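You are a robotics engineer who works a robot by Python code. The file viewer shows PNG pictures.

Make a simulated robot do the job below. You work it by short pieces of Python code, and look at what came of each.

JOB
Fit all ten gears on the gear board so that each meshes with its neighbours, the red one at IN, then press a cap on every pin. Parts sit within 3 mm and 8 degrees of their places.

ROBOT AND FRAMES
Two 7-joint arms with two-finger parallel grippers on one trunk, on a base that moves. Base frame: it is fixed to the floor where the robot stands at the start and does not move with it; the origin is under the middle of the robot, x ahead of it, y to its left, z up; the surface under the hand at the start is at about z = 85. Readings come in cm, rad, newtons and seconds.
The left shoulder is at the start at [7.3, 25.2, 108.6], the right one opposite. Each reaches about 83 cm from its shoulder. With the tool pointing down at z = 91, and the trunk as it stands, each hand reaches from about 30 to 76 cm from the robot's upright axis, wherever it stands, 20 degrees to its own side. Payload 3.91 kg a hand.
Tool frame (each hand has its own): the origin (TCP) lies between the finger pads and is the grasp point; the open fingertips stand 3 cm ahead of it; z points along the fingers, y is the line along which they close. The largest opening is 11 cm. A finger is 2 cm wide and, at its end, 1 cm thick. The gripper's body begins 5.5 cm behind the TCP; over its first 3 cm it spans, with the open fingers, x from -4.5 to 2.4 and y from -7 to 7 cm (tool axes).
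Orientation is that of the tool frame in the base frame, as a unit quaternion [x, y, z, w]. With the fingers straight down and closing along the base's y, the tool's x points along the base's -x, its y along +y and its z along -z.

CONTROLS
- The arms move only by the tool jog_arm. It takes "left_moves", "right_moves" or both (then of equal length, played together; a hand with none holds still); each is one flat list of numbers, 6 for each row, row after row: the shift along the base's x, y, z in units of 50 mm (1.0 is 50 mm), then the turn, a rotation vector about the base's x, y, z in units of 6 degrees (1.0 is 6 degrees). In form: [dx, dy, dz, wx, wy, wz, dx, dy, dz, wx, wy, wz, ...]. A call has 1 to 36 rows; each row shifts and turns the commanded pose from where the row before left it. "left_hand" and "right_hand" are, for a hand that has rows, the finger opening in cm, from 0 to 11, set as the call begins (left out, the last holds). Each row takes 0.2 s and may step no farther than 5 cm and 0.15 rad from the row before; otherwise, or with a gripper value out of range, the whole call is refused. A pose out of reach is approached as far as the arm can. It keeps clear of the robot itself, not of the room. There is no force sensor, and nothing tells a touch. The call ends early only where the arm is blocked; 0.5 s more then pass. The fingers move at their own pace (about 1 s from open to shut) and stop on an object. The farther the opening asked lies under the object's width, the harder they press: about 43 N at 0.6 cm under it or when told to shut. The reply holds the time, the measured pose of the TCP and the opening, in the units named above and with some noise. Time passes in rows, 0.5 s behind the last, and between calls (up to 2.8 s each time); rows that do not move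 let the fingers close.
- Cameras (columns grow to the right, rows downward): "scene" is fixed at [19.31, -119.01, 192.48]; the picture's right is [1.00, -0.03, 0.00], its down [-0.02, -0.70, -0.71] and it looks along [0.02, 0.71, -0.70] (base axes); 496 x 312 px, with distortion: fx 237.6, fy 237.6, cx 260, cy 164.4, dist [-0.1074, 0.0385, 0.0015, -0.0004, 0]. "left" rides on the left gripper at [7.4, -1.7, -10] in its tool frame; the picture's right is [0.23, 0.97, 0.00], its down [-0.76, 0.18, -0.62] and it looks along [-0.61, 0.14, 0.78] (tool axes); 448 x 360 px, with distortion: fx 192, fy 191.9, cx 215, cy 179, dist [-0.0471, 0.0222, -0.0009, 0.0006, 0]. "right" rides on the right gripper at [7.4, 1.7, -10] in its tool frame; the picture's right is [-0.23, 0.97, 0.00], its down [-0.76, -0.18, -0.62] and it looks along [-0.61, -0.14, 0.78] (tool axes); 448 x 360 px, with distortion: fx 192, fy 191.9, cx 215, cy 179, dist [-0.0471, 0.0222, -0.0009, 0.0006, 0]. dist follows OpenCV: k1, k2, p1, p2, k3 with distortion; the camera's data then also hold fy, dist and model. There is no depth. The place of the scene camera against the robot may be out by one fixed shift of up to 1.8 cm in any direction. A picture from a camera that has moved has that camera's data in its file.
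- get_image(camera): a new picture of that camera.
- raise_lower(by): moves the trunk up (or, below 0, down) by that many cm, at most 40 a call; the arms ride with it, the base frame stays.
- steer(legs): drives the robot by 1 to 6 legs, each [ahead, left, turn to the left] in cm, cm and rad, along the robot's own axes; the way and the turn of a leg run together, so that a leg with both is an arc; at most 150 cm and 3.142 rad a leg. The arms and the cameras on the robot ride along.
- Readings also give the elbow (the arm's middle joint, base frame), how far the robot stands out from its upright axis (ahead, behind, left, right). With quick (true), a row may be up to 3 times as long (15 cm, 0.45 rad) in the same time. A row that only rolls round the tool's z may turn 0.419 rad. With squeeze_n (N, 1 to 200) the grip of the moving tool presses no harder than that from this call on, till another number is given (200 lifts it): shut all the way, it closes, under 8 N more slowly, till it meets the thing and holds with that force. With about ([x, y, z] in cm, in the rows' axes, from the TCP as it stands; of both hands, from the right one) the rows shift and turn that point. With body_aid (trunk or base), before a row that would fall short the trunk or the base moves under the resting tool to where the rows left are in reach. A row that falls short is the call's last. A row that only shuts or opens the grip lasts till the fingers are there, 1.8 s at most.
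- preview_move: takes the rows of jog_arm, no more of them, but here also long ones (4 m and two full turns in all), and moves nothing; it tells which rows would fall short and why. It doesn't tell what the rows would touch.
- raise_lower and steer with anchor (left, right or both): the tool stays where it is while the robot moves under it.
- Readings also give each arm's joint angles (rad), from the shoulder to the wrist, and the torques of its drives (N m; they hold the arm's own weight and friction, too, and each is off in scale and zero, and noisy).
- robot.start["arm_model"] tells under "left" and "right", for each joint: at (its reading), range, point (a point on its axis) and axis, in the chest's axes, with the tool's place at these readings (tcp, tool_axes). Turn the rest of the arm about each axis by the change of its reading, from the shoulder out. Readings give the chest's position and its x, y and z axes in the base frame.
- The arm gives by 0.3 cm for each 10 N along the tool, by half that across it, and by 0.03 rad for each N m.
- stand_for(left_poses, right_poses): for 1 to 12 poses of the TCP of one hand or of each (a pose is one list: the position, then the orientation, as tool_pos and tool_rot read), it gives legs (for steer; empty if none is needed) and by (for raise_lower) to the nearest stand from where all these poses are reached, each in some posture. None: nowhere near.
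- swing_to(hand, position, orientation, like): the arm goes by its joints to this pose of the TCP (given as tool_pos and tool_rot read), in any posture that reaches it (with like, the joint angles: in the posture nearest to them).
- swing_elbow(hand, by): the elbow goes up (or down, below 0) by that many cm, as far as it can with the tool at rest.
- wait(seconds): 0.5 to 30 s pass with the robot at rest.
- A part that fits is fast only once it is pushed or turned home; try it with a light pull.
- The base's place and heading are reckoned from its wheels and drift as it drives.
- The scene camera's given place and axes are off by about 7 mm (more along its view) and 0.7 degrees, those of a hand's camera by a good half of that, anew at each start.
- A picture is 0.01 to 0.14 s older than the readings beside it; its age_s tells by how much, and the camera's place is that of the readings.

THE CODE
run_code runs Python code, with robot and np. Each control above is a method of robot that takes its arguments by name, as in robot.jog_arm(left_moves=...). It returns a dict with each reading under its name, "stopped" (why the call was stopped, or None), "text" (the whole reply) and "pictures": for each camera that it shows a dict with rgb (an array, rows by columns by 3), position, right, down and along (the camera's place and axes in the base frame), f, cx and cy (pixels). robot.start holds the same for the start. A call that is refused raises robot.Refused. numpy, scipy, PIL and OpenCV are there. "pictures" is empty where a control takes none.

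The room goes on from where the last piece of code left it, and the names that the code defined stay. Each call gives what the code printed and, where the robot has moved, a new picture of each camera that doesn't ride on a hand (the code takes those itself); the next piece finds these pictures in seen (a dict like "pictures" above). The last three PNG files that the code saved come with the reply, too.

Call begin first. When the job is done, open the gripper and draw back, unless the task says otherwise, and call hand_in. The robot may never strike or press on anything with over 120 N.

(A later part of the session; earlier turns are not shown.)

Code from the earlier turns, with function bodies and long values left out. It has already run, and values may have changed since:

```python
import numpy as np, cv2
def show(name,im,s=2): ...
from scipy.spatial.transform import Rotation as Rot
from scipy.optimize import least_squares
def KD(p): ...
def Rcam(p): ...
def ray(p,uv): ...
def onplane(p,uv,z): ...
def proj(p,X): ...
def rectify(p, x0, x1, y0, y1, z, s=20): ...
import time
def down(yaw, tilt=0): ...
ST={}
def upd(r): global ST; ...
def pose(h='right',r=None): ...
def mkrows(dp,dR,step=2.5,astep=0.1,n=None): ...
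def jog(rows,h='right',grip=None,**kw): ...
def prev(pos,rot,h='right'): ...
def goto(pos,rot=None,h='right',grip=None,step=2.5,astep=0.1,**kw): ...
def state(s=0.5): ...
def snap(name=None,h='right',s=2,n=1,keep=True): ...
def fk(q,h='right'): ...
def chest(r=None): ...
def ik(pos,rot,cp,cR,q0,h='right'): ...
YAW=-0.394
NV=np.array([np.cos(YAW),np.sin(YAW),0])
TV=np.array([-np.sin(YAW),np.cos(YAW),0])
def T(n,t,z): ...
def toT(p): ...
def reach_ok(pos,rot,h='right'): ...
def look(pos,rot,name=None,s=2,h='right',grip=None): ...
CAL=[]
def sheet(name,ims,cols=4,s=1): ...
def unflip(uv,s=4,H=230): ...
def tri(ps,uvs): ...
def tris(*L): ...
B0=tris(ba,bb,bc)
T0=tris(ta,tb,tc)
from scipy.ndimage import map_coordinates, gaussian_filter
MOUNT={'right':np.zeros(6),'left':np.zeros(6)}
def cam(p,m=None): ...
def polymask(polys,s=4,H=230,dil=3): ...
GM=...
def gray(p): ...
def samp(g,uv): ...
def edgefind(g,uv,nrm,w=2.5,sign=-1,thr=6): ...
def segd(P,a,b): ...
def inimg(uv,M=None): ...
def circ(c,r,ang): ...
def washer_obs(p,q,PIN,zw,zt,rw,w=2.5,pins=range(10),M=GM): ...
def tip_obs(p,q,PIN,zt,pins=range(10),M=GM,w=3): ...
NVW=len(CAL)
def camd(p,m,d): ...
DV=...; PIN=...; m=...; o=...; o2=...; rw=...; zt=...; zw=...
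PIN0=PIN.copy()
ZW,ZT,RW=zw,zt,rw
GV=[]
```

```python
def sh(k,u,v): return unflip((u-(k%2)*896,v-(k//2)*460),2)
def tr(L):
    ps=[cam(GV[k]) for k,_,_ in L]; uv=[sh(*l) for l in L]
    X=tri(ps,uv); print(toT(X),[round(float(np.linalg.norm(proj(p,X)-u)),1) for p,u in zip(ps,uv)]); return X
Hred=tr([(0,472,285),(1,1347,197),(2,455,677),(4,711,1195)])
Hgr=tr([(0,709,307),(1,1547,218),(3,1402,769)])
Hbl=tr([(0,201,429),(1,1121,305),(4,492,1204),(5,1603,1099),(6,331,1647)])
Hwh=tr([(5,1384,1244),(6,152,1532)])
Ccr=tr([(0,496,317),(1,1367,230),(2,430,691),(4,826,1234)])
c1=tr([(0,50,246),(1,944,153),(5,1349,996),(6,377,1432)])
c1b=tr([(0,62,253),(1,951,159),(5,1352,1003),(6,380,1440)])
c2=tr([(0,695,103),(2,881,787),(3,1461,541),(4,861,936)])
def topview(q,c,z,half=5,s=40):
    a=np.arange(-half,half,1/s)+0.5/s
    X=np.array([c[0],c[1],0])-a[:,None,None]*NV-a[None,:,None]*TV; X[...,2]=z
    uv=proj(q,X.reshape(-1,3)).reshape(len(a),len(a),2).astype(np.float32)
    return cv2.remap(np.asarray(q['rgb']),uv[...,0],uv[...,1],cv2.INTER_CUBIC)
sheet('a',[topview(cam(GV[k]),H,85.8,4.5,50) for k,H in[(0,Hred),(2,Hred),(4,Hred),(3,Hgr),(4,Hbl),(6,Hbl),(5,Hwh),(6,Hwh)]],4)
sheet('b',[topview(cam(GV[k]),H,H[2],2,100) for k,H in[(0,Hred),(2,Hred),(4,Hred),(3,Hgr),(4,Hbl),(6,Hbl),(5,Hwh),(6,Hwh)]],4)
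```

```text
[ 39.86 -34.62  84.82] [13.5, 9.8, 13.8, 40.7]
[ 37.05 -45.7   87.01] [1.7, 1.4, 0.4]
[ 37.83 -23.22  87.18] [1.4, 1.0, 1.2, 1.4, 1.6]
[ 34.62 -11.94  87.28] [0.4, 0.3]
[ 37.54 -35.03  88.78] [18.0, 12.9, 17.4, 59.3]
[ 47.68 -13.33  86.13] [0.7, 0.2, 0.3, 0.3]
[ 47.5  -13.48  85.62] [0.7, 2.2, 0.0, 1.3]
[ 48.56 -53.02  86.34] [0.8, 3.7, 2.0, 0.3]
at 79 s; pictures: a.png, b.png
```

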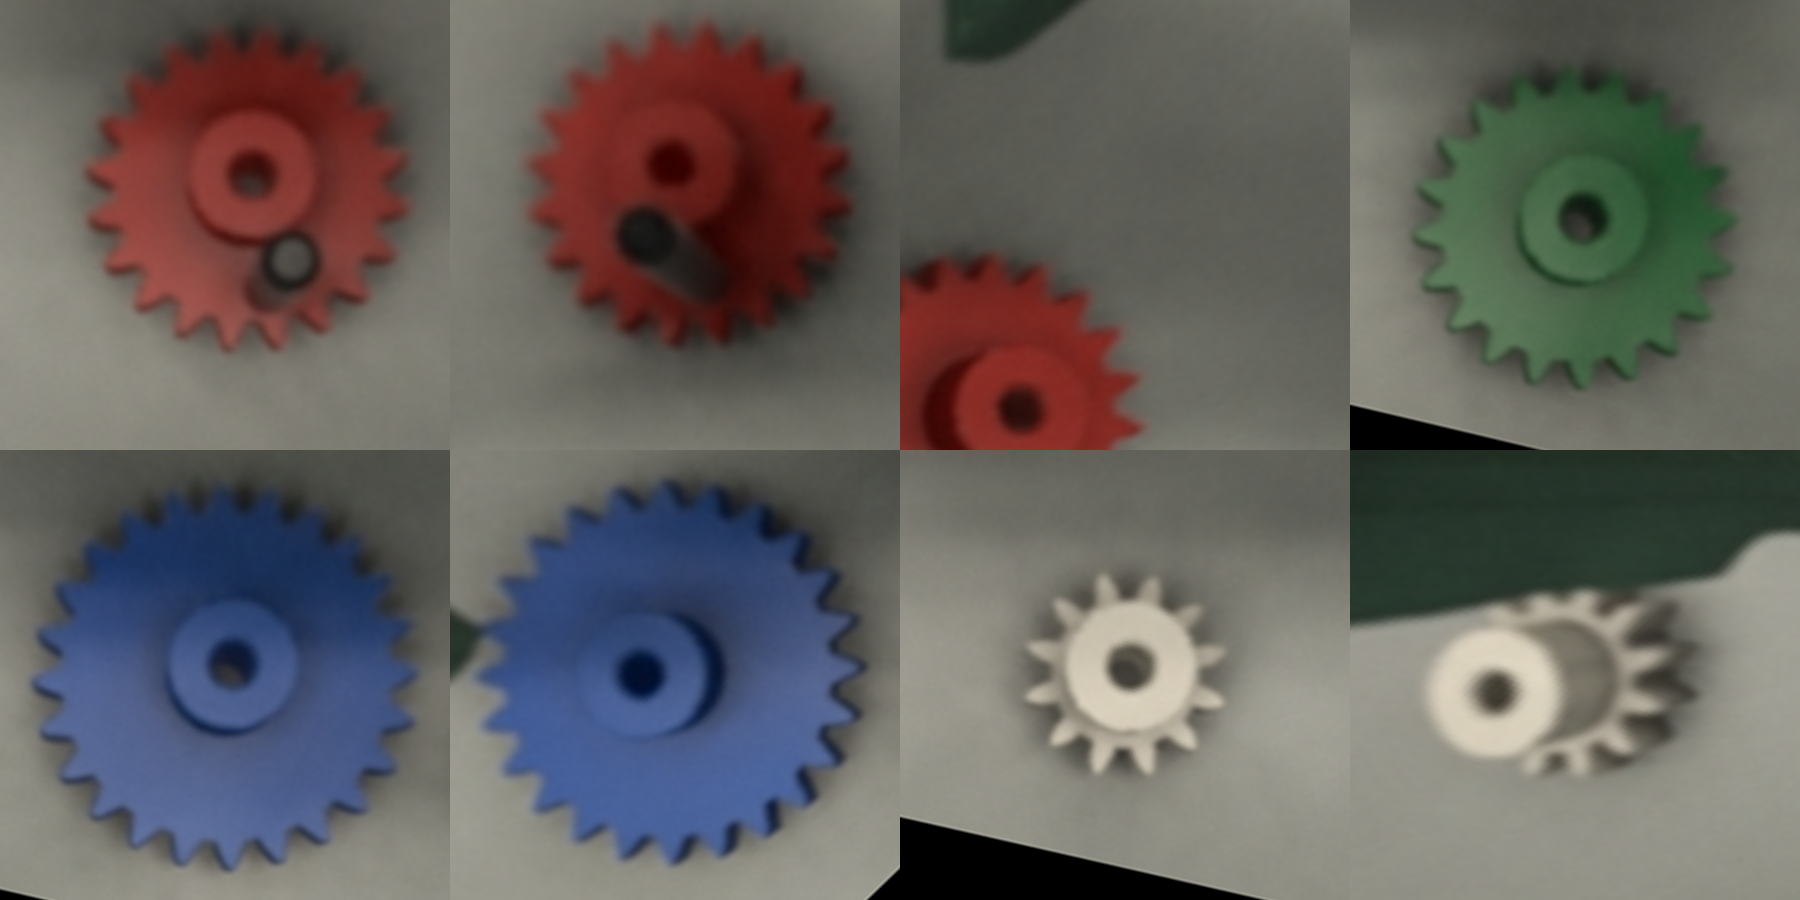

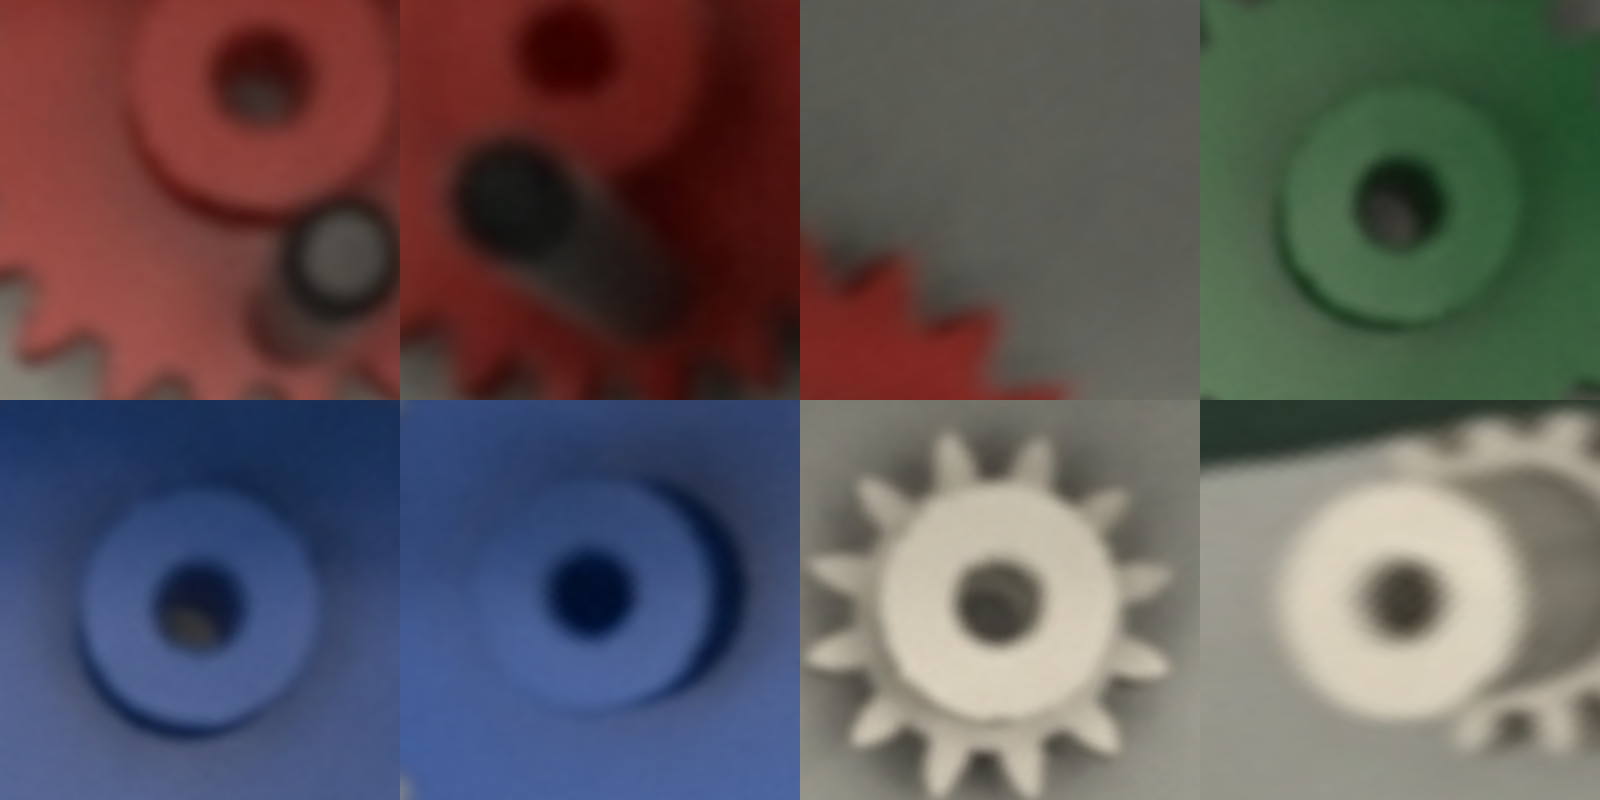

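```python
Hred0=tr([(0,472,285),(1,1347,197),(2,455,677)])
Ccr0=tr([(0,496,317),(1,1367,230),(2,430,691)])
print(toT(onplane(cam(GV[4]),sh(4,711,1195),87.15)),toT(onplane(cam(GV[5]),sh(5,1786,1099),87.15)),toT(onplane(cam(GV[4]),sh(4,826,1234),Ccr0[2])))
p,R=pose(); goto(p+[0,0,5]); 
for n,t,z,yw,tl in [(44,-31,98,0,0),(42,-30,98,0,0.4),(44,-31,97,-0.8,0),(50,-28,97,0,0)]:
    p=look(T(n,t,z),down(YAW+yw,tl))
    if p is not None: GV.append(p)
sheet('gv',[p['rgb'][:230][::-1,::-1] for p in GV[7:]],2,2)
```

```text
[ 40.53 -34.97  87.5 ] [0.9, 0.6, 0.5]
[ 38.54 -35.36  90.63] [1.2, 0.9, 0.7]
[[ 36.04 -31.67  87.15]] [[ 36.08 -31.65  87.15]] [[ 34.   -31.98  90.63]]
at 91 s; pictures: scene, gv.png
```

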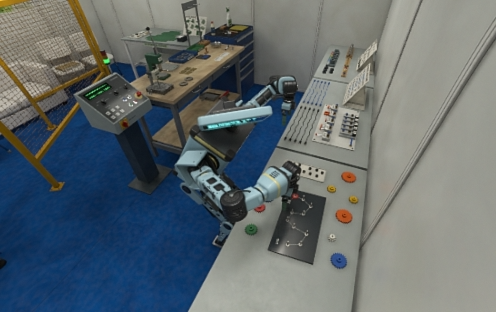

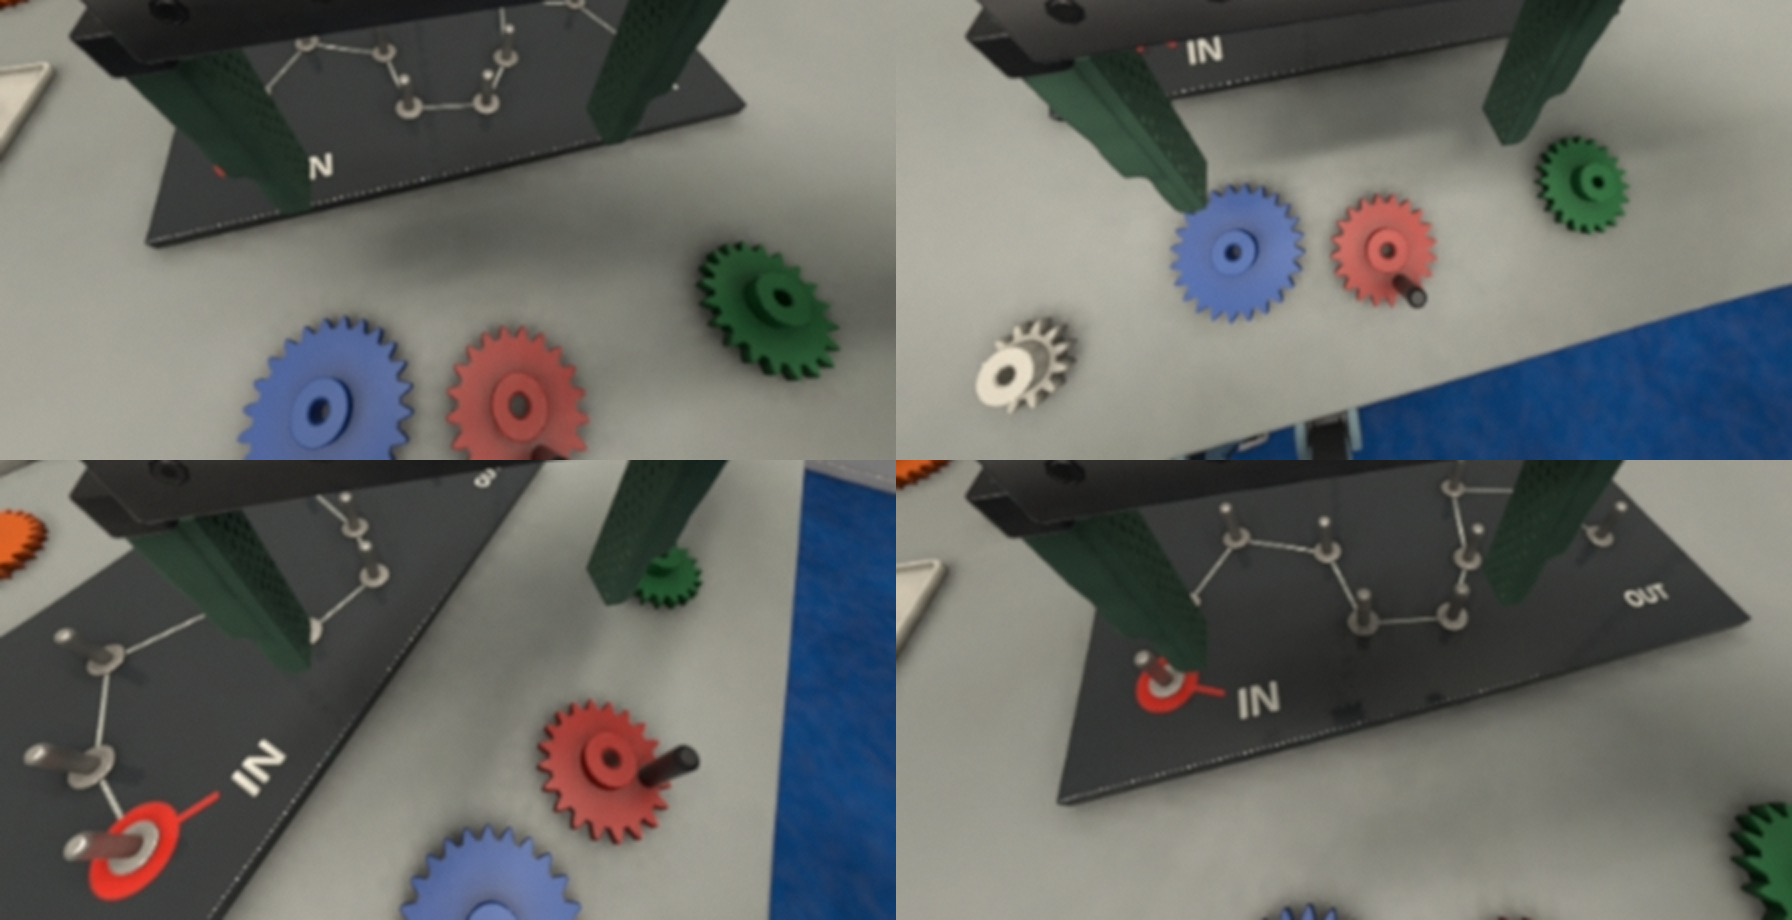

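```python
GD=dict(add=0.28,ded=0.35,wt=0.06,wm=0.19,wr=0.28,th=0.9,hh=2.1,rh=1.2,rb=0.45)
def gear_outline(N,D):
    rp=0.15*N; pts=[]
    prof=[(rp-D['ded'],-D['wr']),(rp,-D['wm']),(rp+D['add'],-D['wt']),(rp+D['add'],D['wt']),(rp,D['wm']),(rp-D['ded'],D['wr'])]
    r=np.array([a for a,b in prof]); da=np.array([b/a for a,b in prof])
    a=(np.arange(N)[:,None]*2*np.pi/N+da).ravel(); r=np.tile(r,N)
    return np.c_[r*np.cos(a),r*np.sin(a)]
SS=4
CA=np.linspace(0,2*np.pi,48,endpoint=False); UC=np.c_[np.cos(CA),np.sin(CA)]
class Canvas:
    def __init__(s,q,box):
        s.q=q; s.box=box; s.L=np.zeros(((box[3]-box[1])*SS,(box[2]-box[0])*SS),np.uint8)
    def px(s,X): return (proj(s.q,X)-s.box[:2]+0.5)*SS-0.5
    def fill(s,uv,k): cv2.fillPoly(s.L,[np.round(uv*64).astype(np.int32)],int(k),shift=6)
    def prism(s,R,t,poly,z0,z1,ks,kt,convex=False):
        a=s.px(np.c_[poly,np.full(len(poly),z0)]@R.T+t); b=s.px(np.c_[poly,np.full(len(poly),z1)]@R.T+t)
        if convex: s.fill(cv2.convexHull(np.r_[a,b].astype(np.float32))[:,0],ks)
        else:
            for f in np.linspace(0,1,int(np.clip(np.abs(a-b).max()/2.5,2,14)),endpoint=False): s.fill(a*(1-f)+b*f,ks)
        s.fill(b,kt)
    def disc(s,R,t,poly,z,k): s.fill(s.px(np.c_[poly,np.full(len(poly),z)]@R.T+t),k)
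    def cov(s,K,sig=1.0):
        h,w=s.L.shape
        return np.stack([cv2.GaussianBlur(cv2.resize((s.L==k).astype(np.float32),(w//SS,h//SS),interpolation=cv2.INTER_AREA),(0,0),sig) for k in range(K)],-1)
def draw_gear(cv,R,t,N,D,crank=None):
    # t: centre of the hub top
    h=D['hh']
    cv.prism(R,t,gear_outline(N,D),-h,-h+D['th'],1,2)
    cv.prism(R,t,UC*D['rh'],-h+D['th'],0,3,4,True)
    cv.disc(R,t,UC*D['rb'],0,5)
    if crank is not None: cv.prism(R,t,UC*0.42+2.05*np.array([np.cos(crank),np.sin(crank)]),-h+D['th'],3.4,6,6,True)
def fields(A,I,Wt,sig=6,lam=0.003):
    K=A.shape[-1]; Aw=A*Wt[...,None]
    Af=A.reshape(-1,K); Awf=Aw.reshape(-1,K)
    g=np.linalg.solve(Awf.T@Af+1e-2*np.eye(K),Awf.T@I.reshape(-1,3)+1e-2*I.mean((0,1)))
    M=gaussian_filter(Aw[...,:,None]*A[...,None,:],(sig,sig,0,0),mode='constant')+lam*np.eye(K)
    b=gaussian_filter(Aw[...,:,None]*I[...,None,:],(sig,sig,0,0),mode='constant')+lam*g
    return np.linalg.solve(M,b)
def boxof(q,X,pad=7):
    uv=proj(q,X); lo=np.floor(uv.min(0)-pad).astype(int); hi=np.ceil(uv.max(0)+pad).astype(int)
    return np.array([max(lo[0],0),max(lo[1],0),min(hi[0],448),min(hi[1],360)])
def fitmodel(items,draw,x0,steps,K,prior=None,iters=8,sig=1.05,fs=6,pre=0):
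    # items: (q,box,mask); draw(cv,x,j)
    x=np.array(x0,float); steps=np.array(steps,float); Is=[];W0=[]
    for q,b,M in items:
        I=np.asarray(q['rgb']).astype(np.float32)
        if pre: I=cv2.GaussianBlur(I,(0,0),pre)
        Is.append(I[b[1]:b[3],b[0]:b[2]]); W0.append(1.0-(M[b[1]:b[3],b[0]:b[2]]>0) if M is not None else np.ones(Is[-1].shape[:2]))
    Ws=[w.copy() for w in W0]; sg=np.hypot(sig,pre)
    def rend(x,j):
        cv=Canvas(items[j][0],items[j][1]); draw(cv,x,j); return cv.cov(K,sg)
    for it in range(iters):
        H=np.zeros((len(x),len(x))); g=np.zeros(len(x)); out=[]; cost=[]
        for j in range(len(items)):
            A=rend(x,j); C=fields(A,Is[j],Ws[j],fs); P=np.einsum('hwk,hwkc->hwc',A,C); r=Is[j]-P
            e=np.linalg.norm(r,axis=2); Ws[j]=W0[j]/(1+(e/18)**2)
            J=[]
            for i,s in enumerate(steps):
                if s==0: J.append(np.zeros_like(r)); continue
                d=np.zeros(len(x)); d[i]=s
                J.append(np.einsum('hwk,hwkc->hwc',rend(x+d,j)-rend(x-d,j),C)/(2*s))
            J=np.array(J).reshape(len(x),-1); w=np.repeat(Ws[j].ravel(),3)
            H+=(J*w)@J.T; g+=(J*w)@r.ravel(); out.append((Is[j],P,W0[j])); gw=W0[j]*(1-A[...,0]); cost.append(np.sqrt((gw*e**2).sum()/max(gw.sum(),1)))
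        H/=400; g/=400
        if prior is not None:
            pm,ps=prior; H+=np.diag(1/np.array(ps)**2); g+=(np.array(pm)-x)/np.array(ps)**2
        H+=np.diag(np.where(steps==0,1e9,1e-3/np.maximum(steps,1e-6)**2))
        dx=1.25*np.linalg.solve(H,g); x+=dx*(steps>0)
        if np.all(np.abs(dx)<=0.06*steps+1e-5): break
    return x,dict(out=out,cost=np.array(cost),sd=np.sqrt(np.diag(np.linalg.inv(H))),it=it)
def showfit(name,info,s=4,cols=None):
    ims=[]
    for I,P,w in info['out']:
        ims.append(np.clip(np.concatenate([I,P*(0.5+0.5*w[...,None]),128+3*(I-P)*w[...,None]],1),0,255).astype(np.uint8))
    sheet(name,ims,cols or (1 if len(ims)<3 else 2),s)
def Rz(a): return Rot.from_euler('z',a).as_matrix()
def phase0(q,c,z,N,R=np.eye(3),M=None,white=False):
    # phase of the teeth from the colour along the pitch circle
    a=np.arange(N*16)*2*np.pi/(N*16); I=np.asarray(q['rgb']).astype(float)
    def ring(r):
        uv=proj(q,np.c_[r*np.cos(a),r*np.sin(a),np.full(len(a),z)]@R.T+c)
        return np.stack([map_coordinates(I[...,k],[uv[:,1],uv[:,0]],order=1,mode='nearest') for k in range(3)],1),inimg(uv,M)
    o,ok=ring(0.15*N); i,ok2=ring(0.15*N-0.5); ok&=ok2
    i=gaussian_filter(i,(12,0),mode='wrap')
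    s=-np.linalg.norm(o-i,axis=1); s-=gaussian_filter(s,12,mode='wrap')
    F=(s*ok*np.exp(1j*N*a)).sum()
    return np.angle(F)/N, abs(F)/max(ok.sum(),1)
def gearbox(q,c,N,pad=7,R=np.eye(3)):
    r=0.15*N+0.35
    return boxof(q,np.r_[np.c_[UC*r,np.full(48,-2.2)],np.c_[UC*r,np.full(48,-1.0)],np.c_[UC*1.3,np.zeros(48)]]@R.T+c,pad)
keys=list(GD)
for nm,H,N,ks in[('blue',Hbl,24,[1,4,5,6,8]),('white',Hwh,12,[5,6,8]),('green',Hgr,20,[0,1,3,7,8])]:
    qs=[cam(GV[k]) for k in ks]; ph=phase0(qs[0] if nm=='white' else qs[1],H,-1.2,N)[0]
    items=[(q,gearbox(q,H,N),GM) for q in qs]
    # stage 1: each view its own x,y
    XY=[]
    for it_ in items:
        x,info=fitmodel([it_],lambda cv,x,j:draw_gear(cv,Rz(x[3]),x[:3],N,GD),np.r_[H,ph],[.03,.03,0,.01],6,iters=10); XY.append(x)
    XY=np.array(XY); 
    def dr(cv,x,j): draw_gear(cv,Rz(x[0]),np.r_[x[10+2*j:12+2*j],H[2]],N,dict(zip(keys,x[1:10])))
    t0=time.time()
    x,info=fitmodel(items,dr,np.r_[XY[:,3].mean(),[GD[k] for k in keys],XY[:,:2].ravel()],[.01]+[.025]*5+[.08,.08,.025,.025]+[.03]*2*len(ks),6,iters=10)
    print(nm,dict(zip(keys,x[1:10].round(3).tolist())),info['cost'],time.time()-t0); print(np.c_[toT(np.c_[x[10:].reshape(-1,2),np.zeros(len(ks))]),np.degrees(XY[:,3])])
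    showfit(nm,info,3)
```

```text
blue {'add': 0.226, 'ded': 0.348, 'wt': 0.088, 'wm': 0.156, 'wr': 0.316, 'th': 1.162, 'hh': 2.305, 'rh': 1.189, 'rb': 0.429} [8.37 8.52 8.69 7.79 8.86] 10.849774599075317
[[ 37.81 -23.28   0.    -6.25]
 [ 37.74 -23.22   0.    -6.18]
 [ 37.9  -23.24   0.    -5.92]
 [ 37.89 -23.14   0.    -6.36]
 [ 37.72 -23.27   0.    -6.47]]
white {'add': 0.229, 'ded': 0.396, 'wt': 0.08, 'wm': 0.188, 'wr': 0.214, 'th': 1.228, 'hh': 2.418, 'rh': 1.184, 'rb': 0.414} [14.33 13.33 11.64] 2.6712234020233154
[[ 34.58 -11.92   0.    -9.41]
 [ 34.61 -11.97   0.    -9.48]
 [ 34.45 -12.07   0.    -9.54]]
green {'add': 0.249, 'ded': 0.304, 'wt': 0.116, 'wm': 0.211, 'wr': 0.298, 'th': 1.043, 'hh': 2.219, 'rh': 1.206, 'rb': 0.428} [7.98 8.4  9.18 8.02 7.95] 7.791959285736084
[[ 37.   -45.86   0.    -1.69]
 [ 37.1  -45.62   0.    -1.53]
 [ 37.01 -45.71   0.    -1.74]
 [ 37.02 -45.67   0.    -1.71]
 [ 36.93 -45.81   0.    -1.78]]
at 91 s; pictures: white.png, green.png
```

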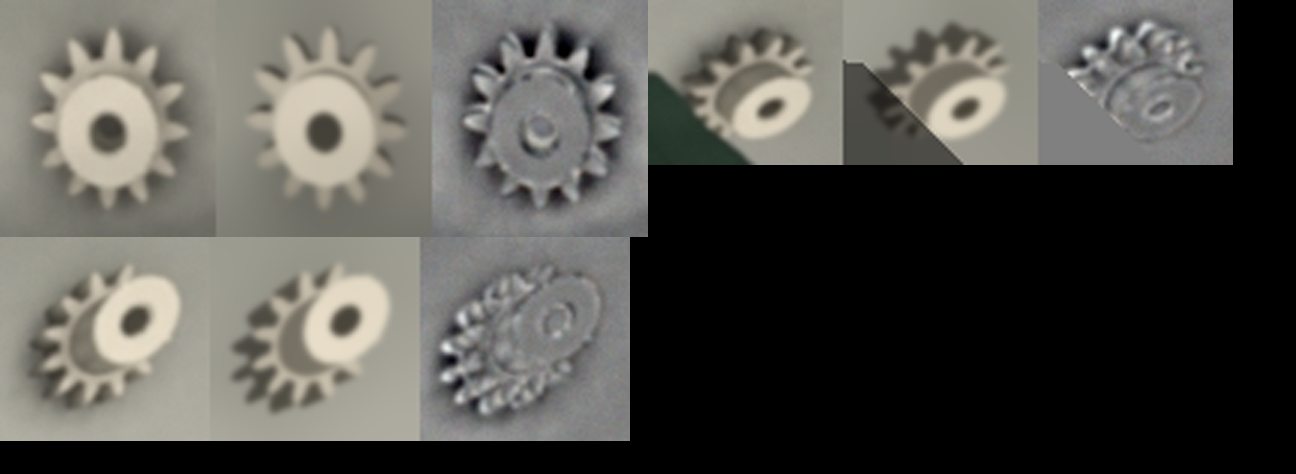

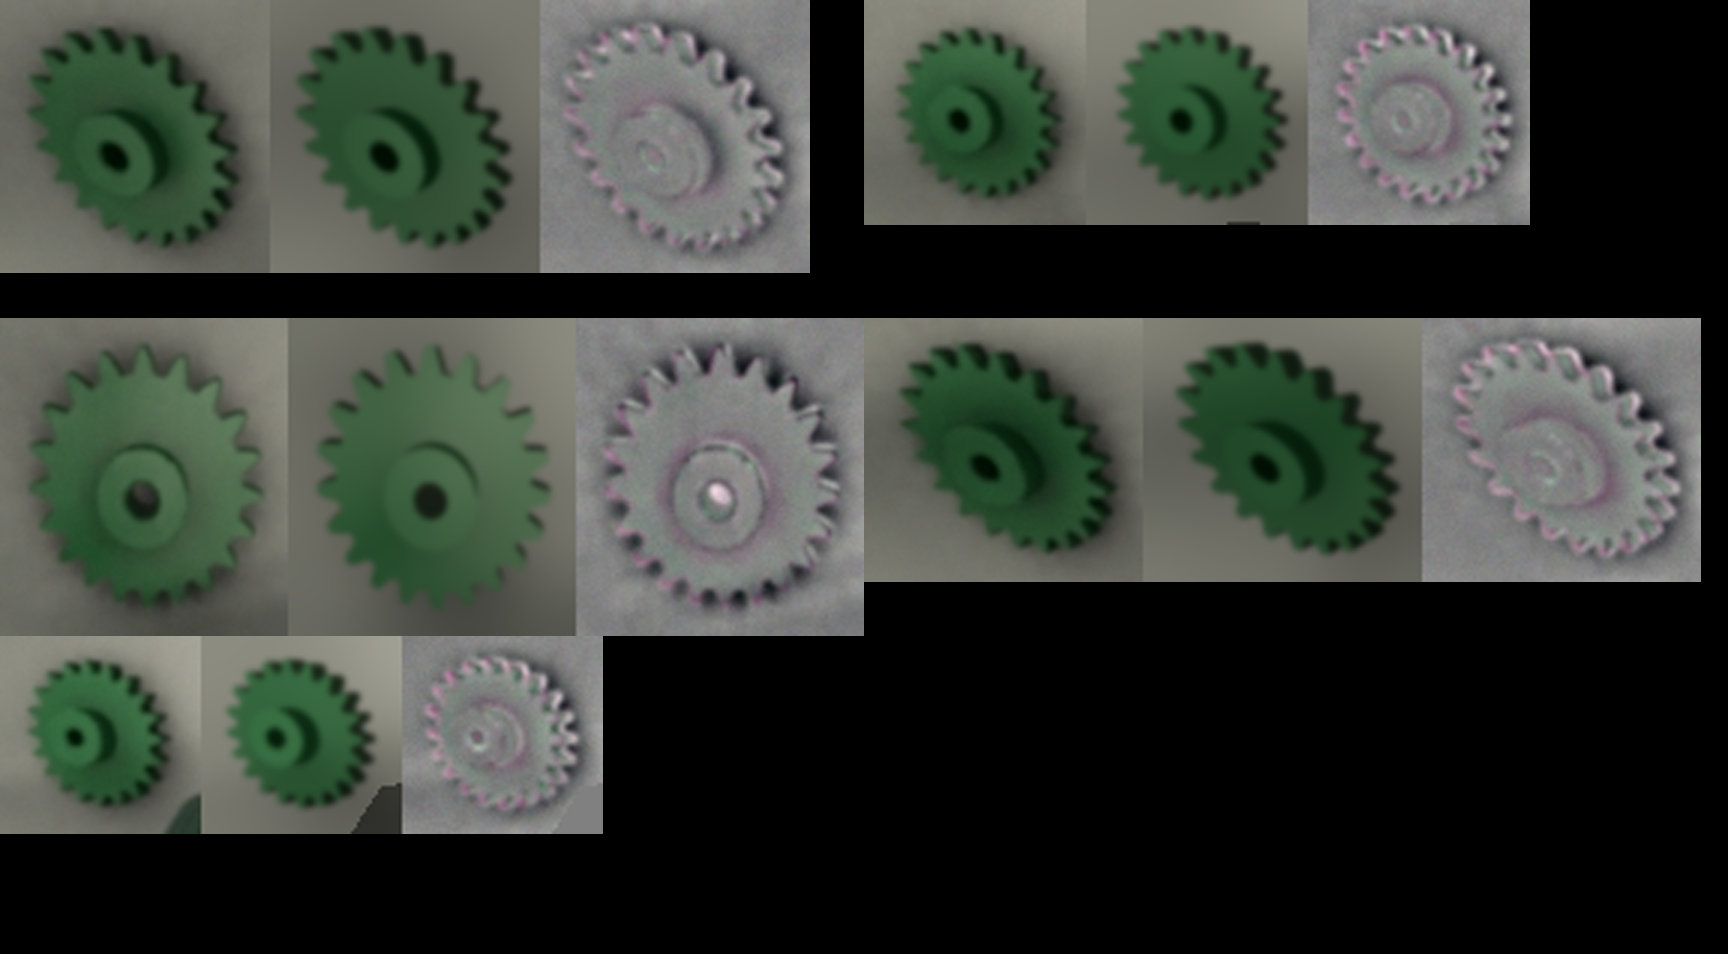

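```python
GD=dict(add=0.24,ded=0.35,wt=0.08,wm=0.18,wr=0.29,th=1.0,hh=2.2,rh=1.19,rb=0.425)
# WC: map from the readings' frame to the board's frame (changes when the base drives)
WC=[np.eye(3),np.zeros(3)]
def wcam(p,d=np.zeros(6),wc=None):
    wc=wc or p.get('wc') or WC
    q=camd(p,MOUNT[p['h']],d)
    q['position']=wc[0]@q['position']+wc[1]
    for k in('right','down','along'): q[k]=wc[0]@q[k]
    return q
def register(p,M=GM,wpins=range(10),tpins=range(10),sp=0.1,sr=0.003,d0=None,ws=(3,2,2),verbose=False):
    d=np.zeros(6) if d0 is None else d0.copy()
    for w in ws:
        q=wcam(p,d)
        Wo=washer_obs(p,q,PIN0,ZW,ZT,RW,w,wpins,M); To=tip_obs(p,q,PIN0,ZT,tpins,M,w)
        i=Wo[:,0].astype(int); X=np.c_[PIN0[i,0]+RW*np.cos(Wo[:,1]),PIN0[i,1]+RW*np.sin(Wo[:,1]),ZW+0*i]
        j=To[:,0].astype(int); Y=np.c_[PIN0[j],ZT+0*j]
        def res(d):
            q=wcam(p,d)
            return np.r_[((proj(q,X)-Wo[:,2:4])*Wo[:,4:6]).sum(1)+0.42,0.7*(proj(q,Y)-To[:,1:]).ravel(),d[:3]/sp*0.25,d[3:]/sr*0.25]
        s=least_squares(res,d,loss='soft_l1',f_scale=0.3,x_scale='jac'); d=s.x
    r=res(d)[:-6]
    info=dict(nw=len(set(i)),ne=len(i),nt=len(j),med=float(np.median(np.abs(r))) if len(r) else -1,sd=0.25*np.sqrt(np.diag(np.linalg.inv(s.jac.T@s.jac))))
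    if verbose: print('reg',toT(d[:3]*10).round(2),(d[3:]*1000).round(1),{k:(np.round(v,3)) for k,v in info.items()})
    return d,info
def step(dp,dR=None,h='right',n=None,hold=0,**kw):
    rows=mkrows(np.array(dp,float),dR or Rot.identity(),n=n)+[[0]*6]*hold
    return jog(rows,h,**kw)
goto(T(57,-30,97),down(YAW)); state(0.6)
p0=pose()[0]; cum=np.zeros(3)
for mv in [(0,0,0),(0,0,0),(.1,0,0),(.1,0,0),(-.1,0,0),(-.1,0,0),(0,.1,0),(0,.1,0),(0,-.1,0),(0,-.1,0),(0,0,1),(0,0,-1),(0,0,-1),(0,0,-1),(0,0,2),(2,0,0),(-2,0,0),(0,2,0),(0,-2,0)]:
    step(T(*mv),hold=2); cum+=T(*mv)
    p=snap(keep=False); d,info=register(p)
    print(mv,'read-cmd',toT(pose()[0]-p0-cum)*10,'true-read',toT(d[:3])*10,'true-cmd',toT(pose()[0]+d[:3]-p0-cum)*10,(d[3:]*1000).round(1),info['ne'],round(info['med'],2))
print(info)
```

```text
goto err [-0.32  0.16 -0.01] [-0.  0.  0.]
(0, 0, 0) read-cmd [0. 0. 0.] true-read [0.08 0.77 1.04] true-cmd [0.08 0.77 1.04] [ 1.4  1.5 -0. ] 127 0.09
(0, 0, 0) read-cmd [ 0.   0.  -0.1] true-read [0.13 0.84 1.01] true-cmd [0.13 0.84 0.91] [ 1.1  2.1 -0.3] 127 0.09
(0.1, 0, 0) read-cmd [ 0.08 -0.52  1.2 ] true-read [-0.52  0.62  0.19] true-cmd [-0.43  0.1   1.39] [ 0.5  0.3 -0.6] 127 0.09
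(0.1, 0, 0) read-cmd [-0.92 -0.52  1.1 ] true-read [-0.55  0.65  0.16] true-cmd [-1.47  0.12  1.26] [ 0.3  0.1 -0.5] 127 0.08
(-0.1, 0, 0) read-cmd [-0.71  0.34  0.5 ] true-read [0.86 0.62 0.48] true-cmd [0.15 0.96 0.98] [-0.9  0.1 -0.7] 127 0.1
(-0.1, 0, 0) read-cmd [-1.84 -0.01  0.2 ] true-read [0.03 1.14 0.58] true-cmd [-1.81  1.13  0.78] [ 1.3  1.7 -0. ] 127 0.08
(0, 0.1, 0) read-cmd [-2.41  1.14  0.9 ] true-read [-0.31 -0.25 -0.69] true-cmd [-2.71  0.89  0.21] [ 0.5 -0.1 -0.3] 128 0.09
(0, 0.1, 0) read-cmd [-3.3  1.5  0.7] true-read [0.57 0.09 0.1 ] true-cmd [-2.73  1.6   0.8 ] [ 1.2 -0.2 -1.1] 128 0.09
(0, -0.1, 0) read-cmd [-1.95  0.57 -0.2 ] true-read [0.38 0.38 0.94] true-cmd [-1.58  0.95  0.74] [ 0.   1.2 -0.1] 127 0.09
(0, -0.1, 0) read-cmd [-2.49  0.26 -0.3 ] true-read [ 0.46  0.64 -0.59] true-cmd [-2.03  0.9  -0.89] [ 0.9 -0.4  3. ] 128 0.09
(0, 0, 1) read-cmd [-0.3  1.5 -0.8] true-read [ 0.44  0.89 -1.11] true-cmd [ 0.14  2.39 -1.91] [ 1.1 -1.6  0.1] 133 0.08
(0, 0, -1) read-cmd [-1.59  0.96 -0.3 ] true-read [-0.13 -0.28 -1.65] true-cmd [-1.72  0.68 -1.95] [2.3 0.1 1.3] 127 0.08
(0, 0, -1) read-cmd [-0.86  0.51 -0.3 ] true-read [ 1.72  0.39 -0.51] true-cmd [ 0.86  0.9  -0.81] [ 0.7  0.  -0.6] 123 0.06
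(0, 0, -1) read-cmd [-0.72 -0.08  0.6 ] true-read [ 0.41  0.27 -0.33] true-cmd [-0.31  0.18  0.27] [0.4 1.4 1. ] 122 0.1
(0, 0, 2) read-cmd [-0.07  0.95 -0.9 ] true-read [ 0.22 -0.27 -0.54] true-cmd [ 0.15  0.68 -1.44] [ 1.   0.3 -1.2] 126 0.08
(2, 0, 0) read-cmd [ 0.02  0.31 -0.4 ] true-read [ 0.24  0.69 -0.26] true-cmd [ 0.26  0.99 -0.66] [-0.4  0.3  0.4] 133 0.08
(-2, 0, 0) read-cmd [ 1.43 -1.35 -2.1 ] true-read [ 0.14  0.17 -0.7 ] true-cmd [ 1.56 -1.19 -2.8 ] [0.4 1.2 0.6] 125 0.09
(0, 2, 0) read-cmd [ 0.45  0.55 -0.3 ] true-read [0.15 0.21 0.54] true-cmd [0.6  0.76 0.24] [1.9 1.1 0.2] 125 0.08
(0, -2, 0) read-cmd [-0.7  0.9 -0.2] true-read [ 0.28  0.98 -0.47] true-cmd [-0.42  1.88 -0.67] [-0.   0.1  0.9] 127 0.08
{'nw': 10, 'ne': 127, 'nt': 6, 'med': 0.07788620698559218, 'sd': array([0.02, 0.01, 0.01, 0.  , 0.  , 0.  ])}
at 106 s; pictures: scene
```

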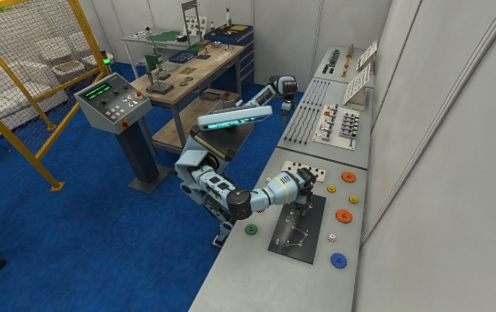

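```python
# nominal mount from the still views
ms=[];Rs=[]
for p in CAL+GV:
    tp,R=p['tool']; ms.append(R.inv().apply(p['position']-tp)); Rs.append(R.inv().as_matrix()@Rcam(p))
print(np.mean(ms,0),np.std(ms,0)); CT=np.median(ms,0); CR=Rot.from_matrix(Rs).mean().as_matrix(); print(CR.T.round(4).tolist())
def tool_of(q,m=None):
    # tool pose from a mount-corrected camera
    m=MOUNT['right'] if m is None else m
    Rc=Rcam(q)@Rot.from_rotvec(m[3:6]).as_matrix().T; c=q['position']-Rc@m[:3]
    Rt=Rc@CR.T
    return c-Rt@CT,Rot.from_matrix(Rt)
def meas():
    p=snap(keep=False); d,info=register(p); return tool_of(wcam(p,d)),tool_of(wcam(p)),p
(t0_,R0_),_,_=meas(); cum=np.zeros(3)
for mv in ['w','w','w','w',(0,0,0),'w',(.1,0,0),'w','w',(.1,0,0),'w',(-.2,0,0),'w',(0,.1,0),'w',(0,-.1,0),'w',(0,0,-1),'w',(0,0,-1),'w',(0,0,2),'w','w']:
    if mv=='w': state(1.0)
    else: step(T(*mv),hold=1); cum+=T(*mv)
    (tt,RR),(tr_,_),p=meas()
    print('%-14s'%(mv,),'ST-cmd',toT(pose()[0]-t0_-cum)*10,'pic-cmd',toT(tr_-t0_-cum)*10,'true-cmd',toT(tt-t0_-cum)*10,(toT((RR*R0_.inv()).as_rotvec())*1000).round(1),ST['chest position'])
```

```text
[  7.39   1.69 -10.09] [0.11 0.09 0.09]
[[-0.2277, 0.9737, -0.0001], [-0.7616, -0.1781, -0.6231], [-0.6068, -0.1418, 0.7821]]
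w              ST-cmd [ 0.36 -0.2   0.6 ] pic-cmd [-0.32 -1.25  0.58] true-cmd [-0.04 -0.14  0.08] [-0.3 -0.  -0.4] [0.55, -13.21, 109.77]
w              ST-cmd [ 0.36 -0.2   0.6 ] pic-cmd [-0.33 -1.25  0.47] true-cmd [ 0.02 -0.21  0.03] [ 0.2  0.6 -0.2] [0.55, -13.21, 109.77]
w              ST-cmd [ 0.4  -0.29  0.6 ] pic-cmd [-0.33 -1.25  0.57] true-cmd [-0.03 -0.16  0.03] [-0.2  0.1 -0.4] [0.55, -13.21, 109.77]
w              ST-cmd [ 0.4  -0.29  0.6 ] pic-cmd [-0.33 -1.25  0.57] true-cmd [-0.06 -0.19  0.03] [ 0.1 -0.2 -0.2] [0.55, -13.21, 109.77]
(0, 0, 0)      ST-cmd [ 0.36 -0.2   0.6 ] pic-cmd [-0.33 -1.25  0.57] true-cmd [-0.02 -0.21  0.03] [ 0.1  0.3 -0.3] [0.55, -13.21, 109.77]
w              ST-cmd [ 0.4  -0.29  0.6 ] pic-cmd [-0.33 -1.25  0.57] true-cmd [-0.03 -0.23  0.06] [ 0.2  0.2 -0.3] [0.55, -13.21, 109.77]
(0.1, 0, 0)    ST-cmd [-0.6  -0.29  0.6 ] pic-cmd [-1.33 -1.25  0.57] true-cmd [-0.99 -0.24  0.07] [ 0.3  0.6 -0.4] [0.55, -13.21, 109.77]
w              ST-cmd [-0.6  -0.29  0.6 ] pic-cmd [-1.33 -1.25  0.57] true-cmd [-1.05 -0.21  0.04] [ 0.1 -0.2 -0.2] [0.55, -13.21, 109.77]
w              ST-cmd [-0.6  -0.29  0.6 ] pic-cmd [-1.33 -1.25  0.57] true-cmd [-1.05 -0.2   0.05] [ 0.1 -0.1 -0.3] [0.55, -13.21, 109.77]
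(0.1, 0, 0)    ST-cmd [-0.37 -0.64 -0.7 ] pic-cmd [-0.68 -0.72  0.25] true-cmd [ 0.08 -0.44  0.14] [-0.2 -0.5  0. ] [0.55, -13.21, 109.77]
w              ST-cmd [-0.46 -0.68 -0.7 ] pic-cmd [-0.78 -0.66  0.17] true-cmd [ 0.05 -0.42  0.15] [-0.  -1.1  0.1] [0.55, -13.21, 109.77]
(-0.2, 0, 0)   ST-cmd [-0.09 -0.93  1.3 ] pic-cmd [-0.1  -0.41  0.36] true-cmd [-0.1  -0.32  0.05] [-0.1 -0.6 -0.4] [0.54, -13.21, 109.77]
w              ST-cmd [-0.13 -0.83  1.3 ] pic-cmd [-0.08 -0.27  0.43] true-cmd [-0.05 -0.2   0.04] [-0.2  0.  -0.4] [0.55, -13.21, 109.77]
(0, 0.1, 0)    ST-cmd [-0.17 -1.74  1.3 ] pic-cmd [-0.08 -1.26  0.33] true-cmd [-0.04 -1.2   0.03] [ 0.1  0.3 -0.2] [0.55, -13.21, 109.77]
w              ST-cmd [-0.13 -1.83  1.3 ] pic-cmd [-0.08 -1.27  0.33] true-cmd [-0.08 -1.22  0.05] [ 0.  -0.1 -0.2] [0.55, -13.21, 109.77]
(0, -0.1, 0)   ST-cmd [-0.13 -0.83  1.3 ] pic-cmd [-0.08 -0.27  0.33] true-cmd [-0.02 -0.21  0.04] [-0.1  0.4 -0.3] [0.55, -13.21, 109.77]
w              ST-cmd [-0.13 -0.83  1.3 ] pic-cmd [-0.08 -0.26  0.33] true-cmd [-0.05 -0.18  0.04] [-0.2  0.2 -0.3] [0.55, -13.21, 109.77]
(0, 0, -1)     ST-cmd [-0.92 -1.81 -1.3 ] pic-cmd [-1.02 -1.95 -0.47] true-cmd [-0.32 -1.44 -0.52] [0.8 1.1 0.3] [0.56, -13.22, 109.77]
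w              ST-cmd [-1.05 -1.76 -1.6 ] pic-cmd [-1.1  -1.93 -0.78] true-cmd [-0.55 -1.41 -0.9 ] [ 0.8  0.2 -0.1] [0.55, -13.21, 109.77]
(0, 0, -1)     ST-cmd [-3.58 -0.86  0.9 ] pic-cmd [-2.23  0.78  0.59] true-cmd [-1.94 -0.61  0.91] [0.6 0.8 0.1] [0.55, -13.22, 109.77]
w              ST-cmd [-3.45 -0.92  1.1 ] pic-cmd [-2.16  0.71  0.71] true-cmd [-1.79 -0.5   1.09] [ 0.1  0.9 -0.3] [0.55, -13.21, 109.77]
(0, 0, 2)      ST-cmd [-2.02 -1.51  1.8 ] pic-cmd [-0.8  -0.72  0.48] true-cmd [-1.61 -0.97  1.62] [ 0.7  0.2 -0.7] [0.56, -13.2, 109.64]
w              ST-cmd [-2.22 -1.27  1.6 ] pic-cmd [-1.1  -0.52  0.18] true-cmd [-1.65 -0.67  1.22] [-0.1  1.3 -0. ] [0.55, -13.18, 109.65]
w              ST-cmd [-2.18 -1.36  1.6 ] pic-cmd [-1.1  -0.53  0.28] true-cmd [-1.68 -0.8   1.3 ] [ 0.5  1.  -0.2] [0.55, -13.18, 109.65]
at 126 s; pictures: scene
```

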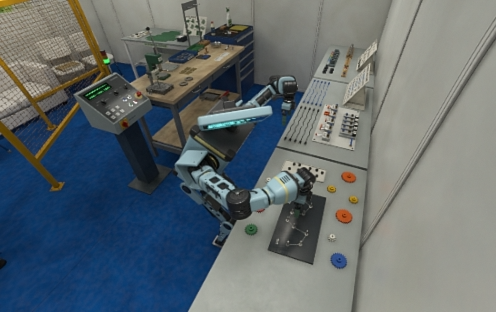

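```python
goto(T(44,-15,98),down(YAW))
FV={}
for g in [8,4.5,2.4,1.4,0]:
    step([0,0,0],hold=6,grip=g); FV[g]=snap(keep=False); print(g,ST['right_grip_width'])
def toolcam(p):
    # camera in the tool frame
    m=MOUNT['right']; q=dict(p); q['position']=CT+CR@m[:3]; R2=CR@Rot.from_rotvec(m[3:]).as_matrix(); q['right'],q['down'],q['along']=R2.T; return q
ims=[]
for g,p in FV.items():
    q=toolcam(p); im=cv2.resize(np.asarray(p['rgb']),None,fx=5,fy=5,interpolation=cv2.INTER_CUBIC)
    im=(255*(im/255.)**0.6).astype(np.uint8)
    for sy in(-1,1):
        w=p['grip']/2
        for z in(3,):
            uv=proj(q,[[1,sy*w,z],[-1,sy*w,z],[-1,sy*(w+1),z],[1,sy*(w+1),z]])*5+2
            cv2.polylines(im,[uv.round().astype(np.int32)],True,(255,0,0),1)
    ims.append(im[500:1100,560:1560][::-1,::-1])
sheet('f',ims,2,1)
```

```text
8 7.99
4.5 4.49
2.4 2.39
1.4 1.4
0 0.0
at 138 s; pictures: scene, f.png
```

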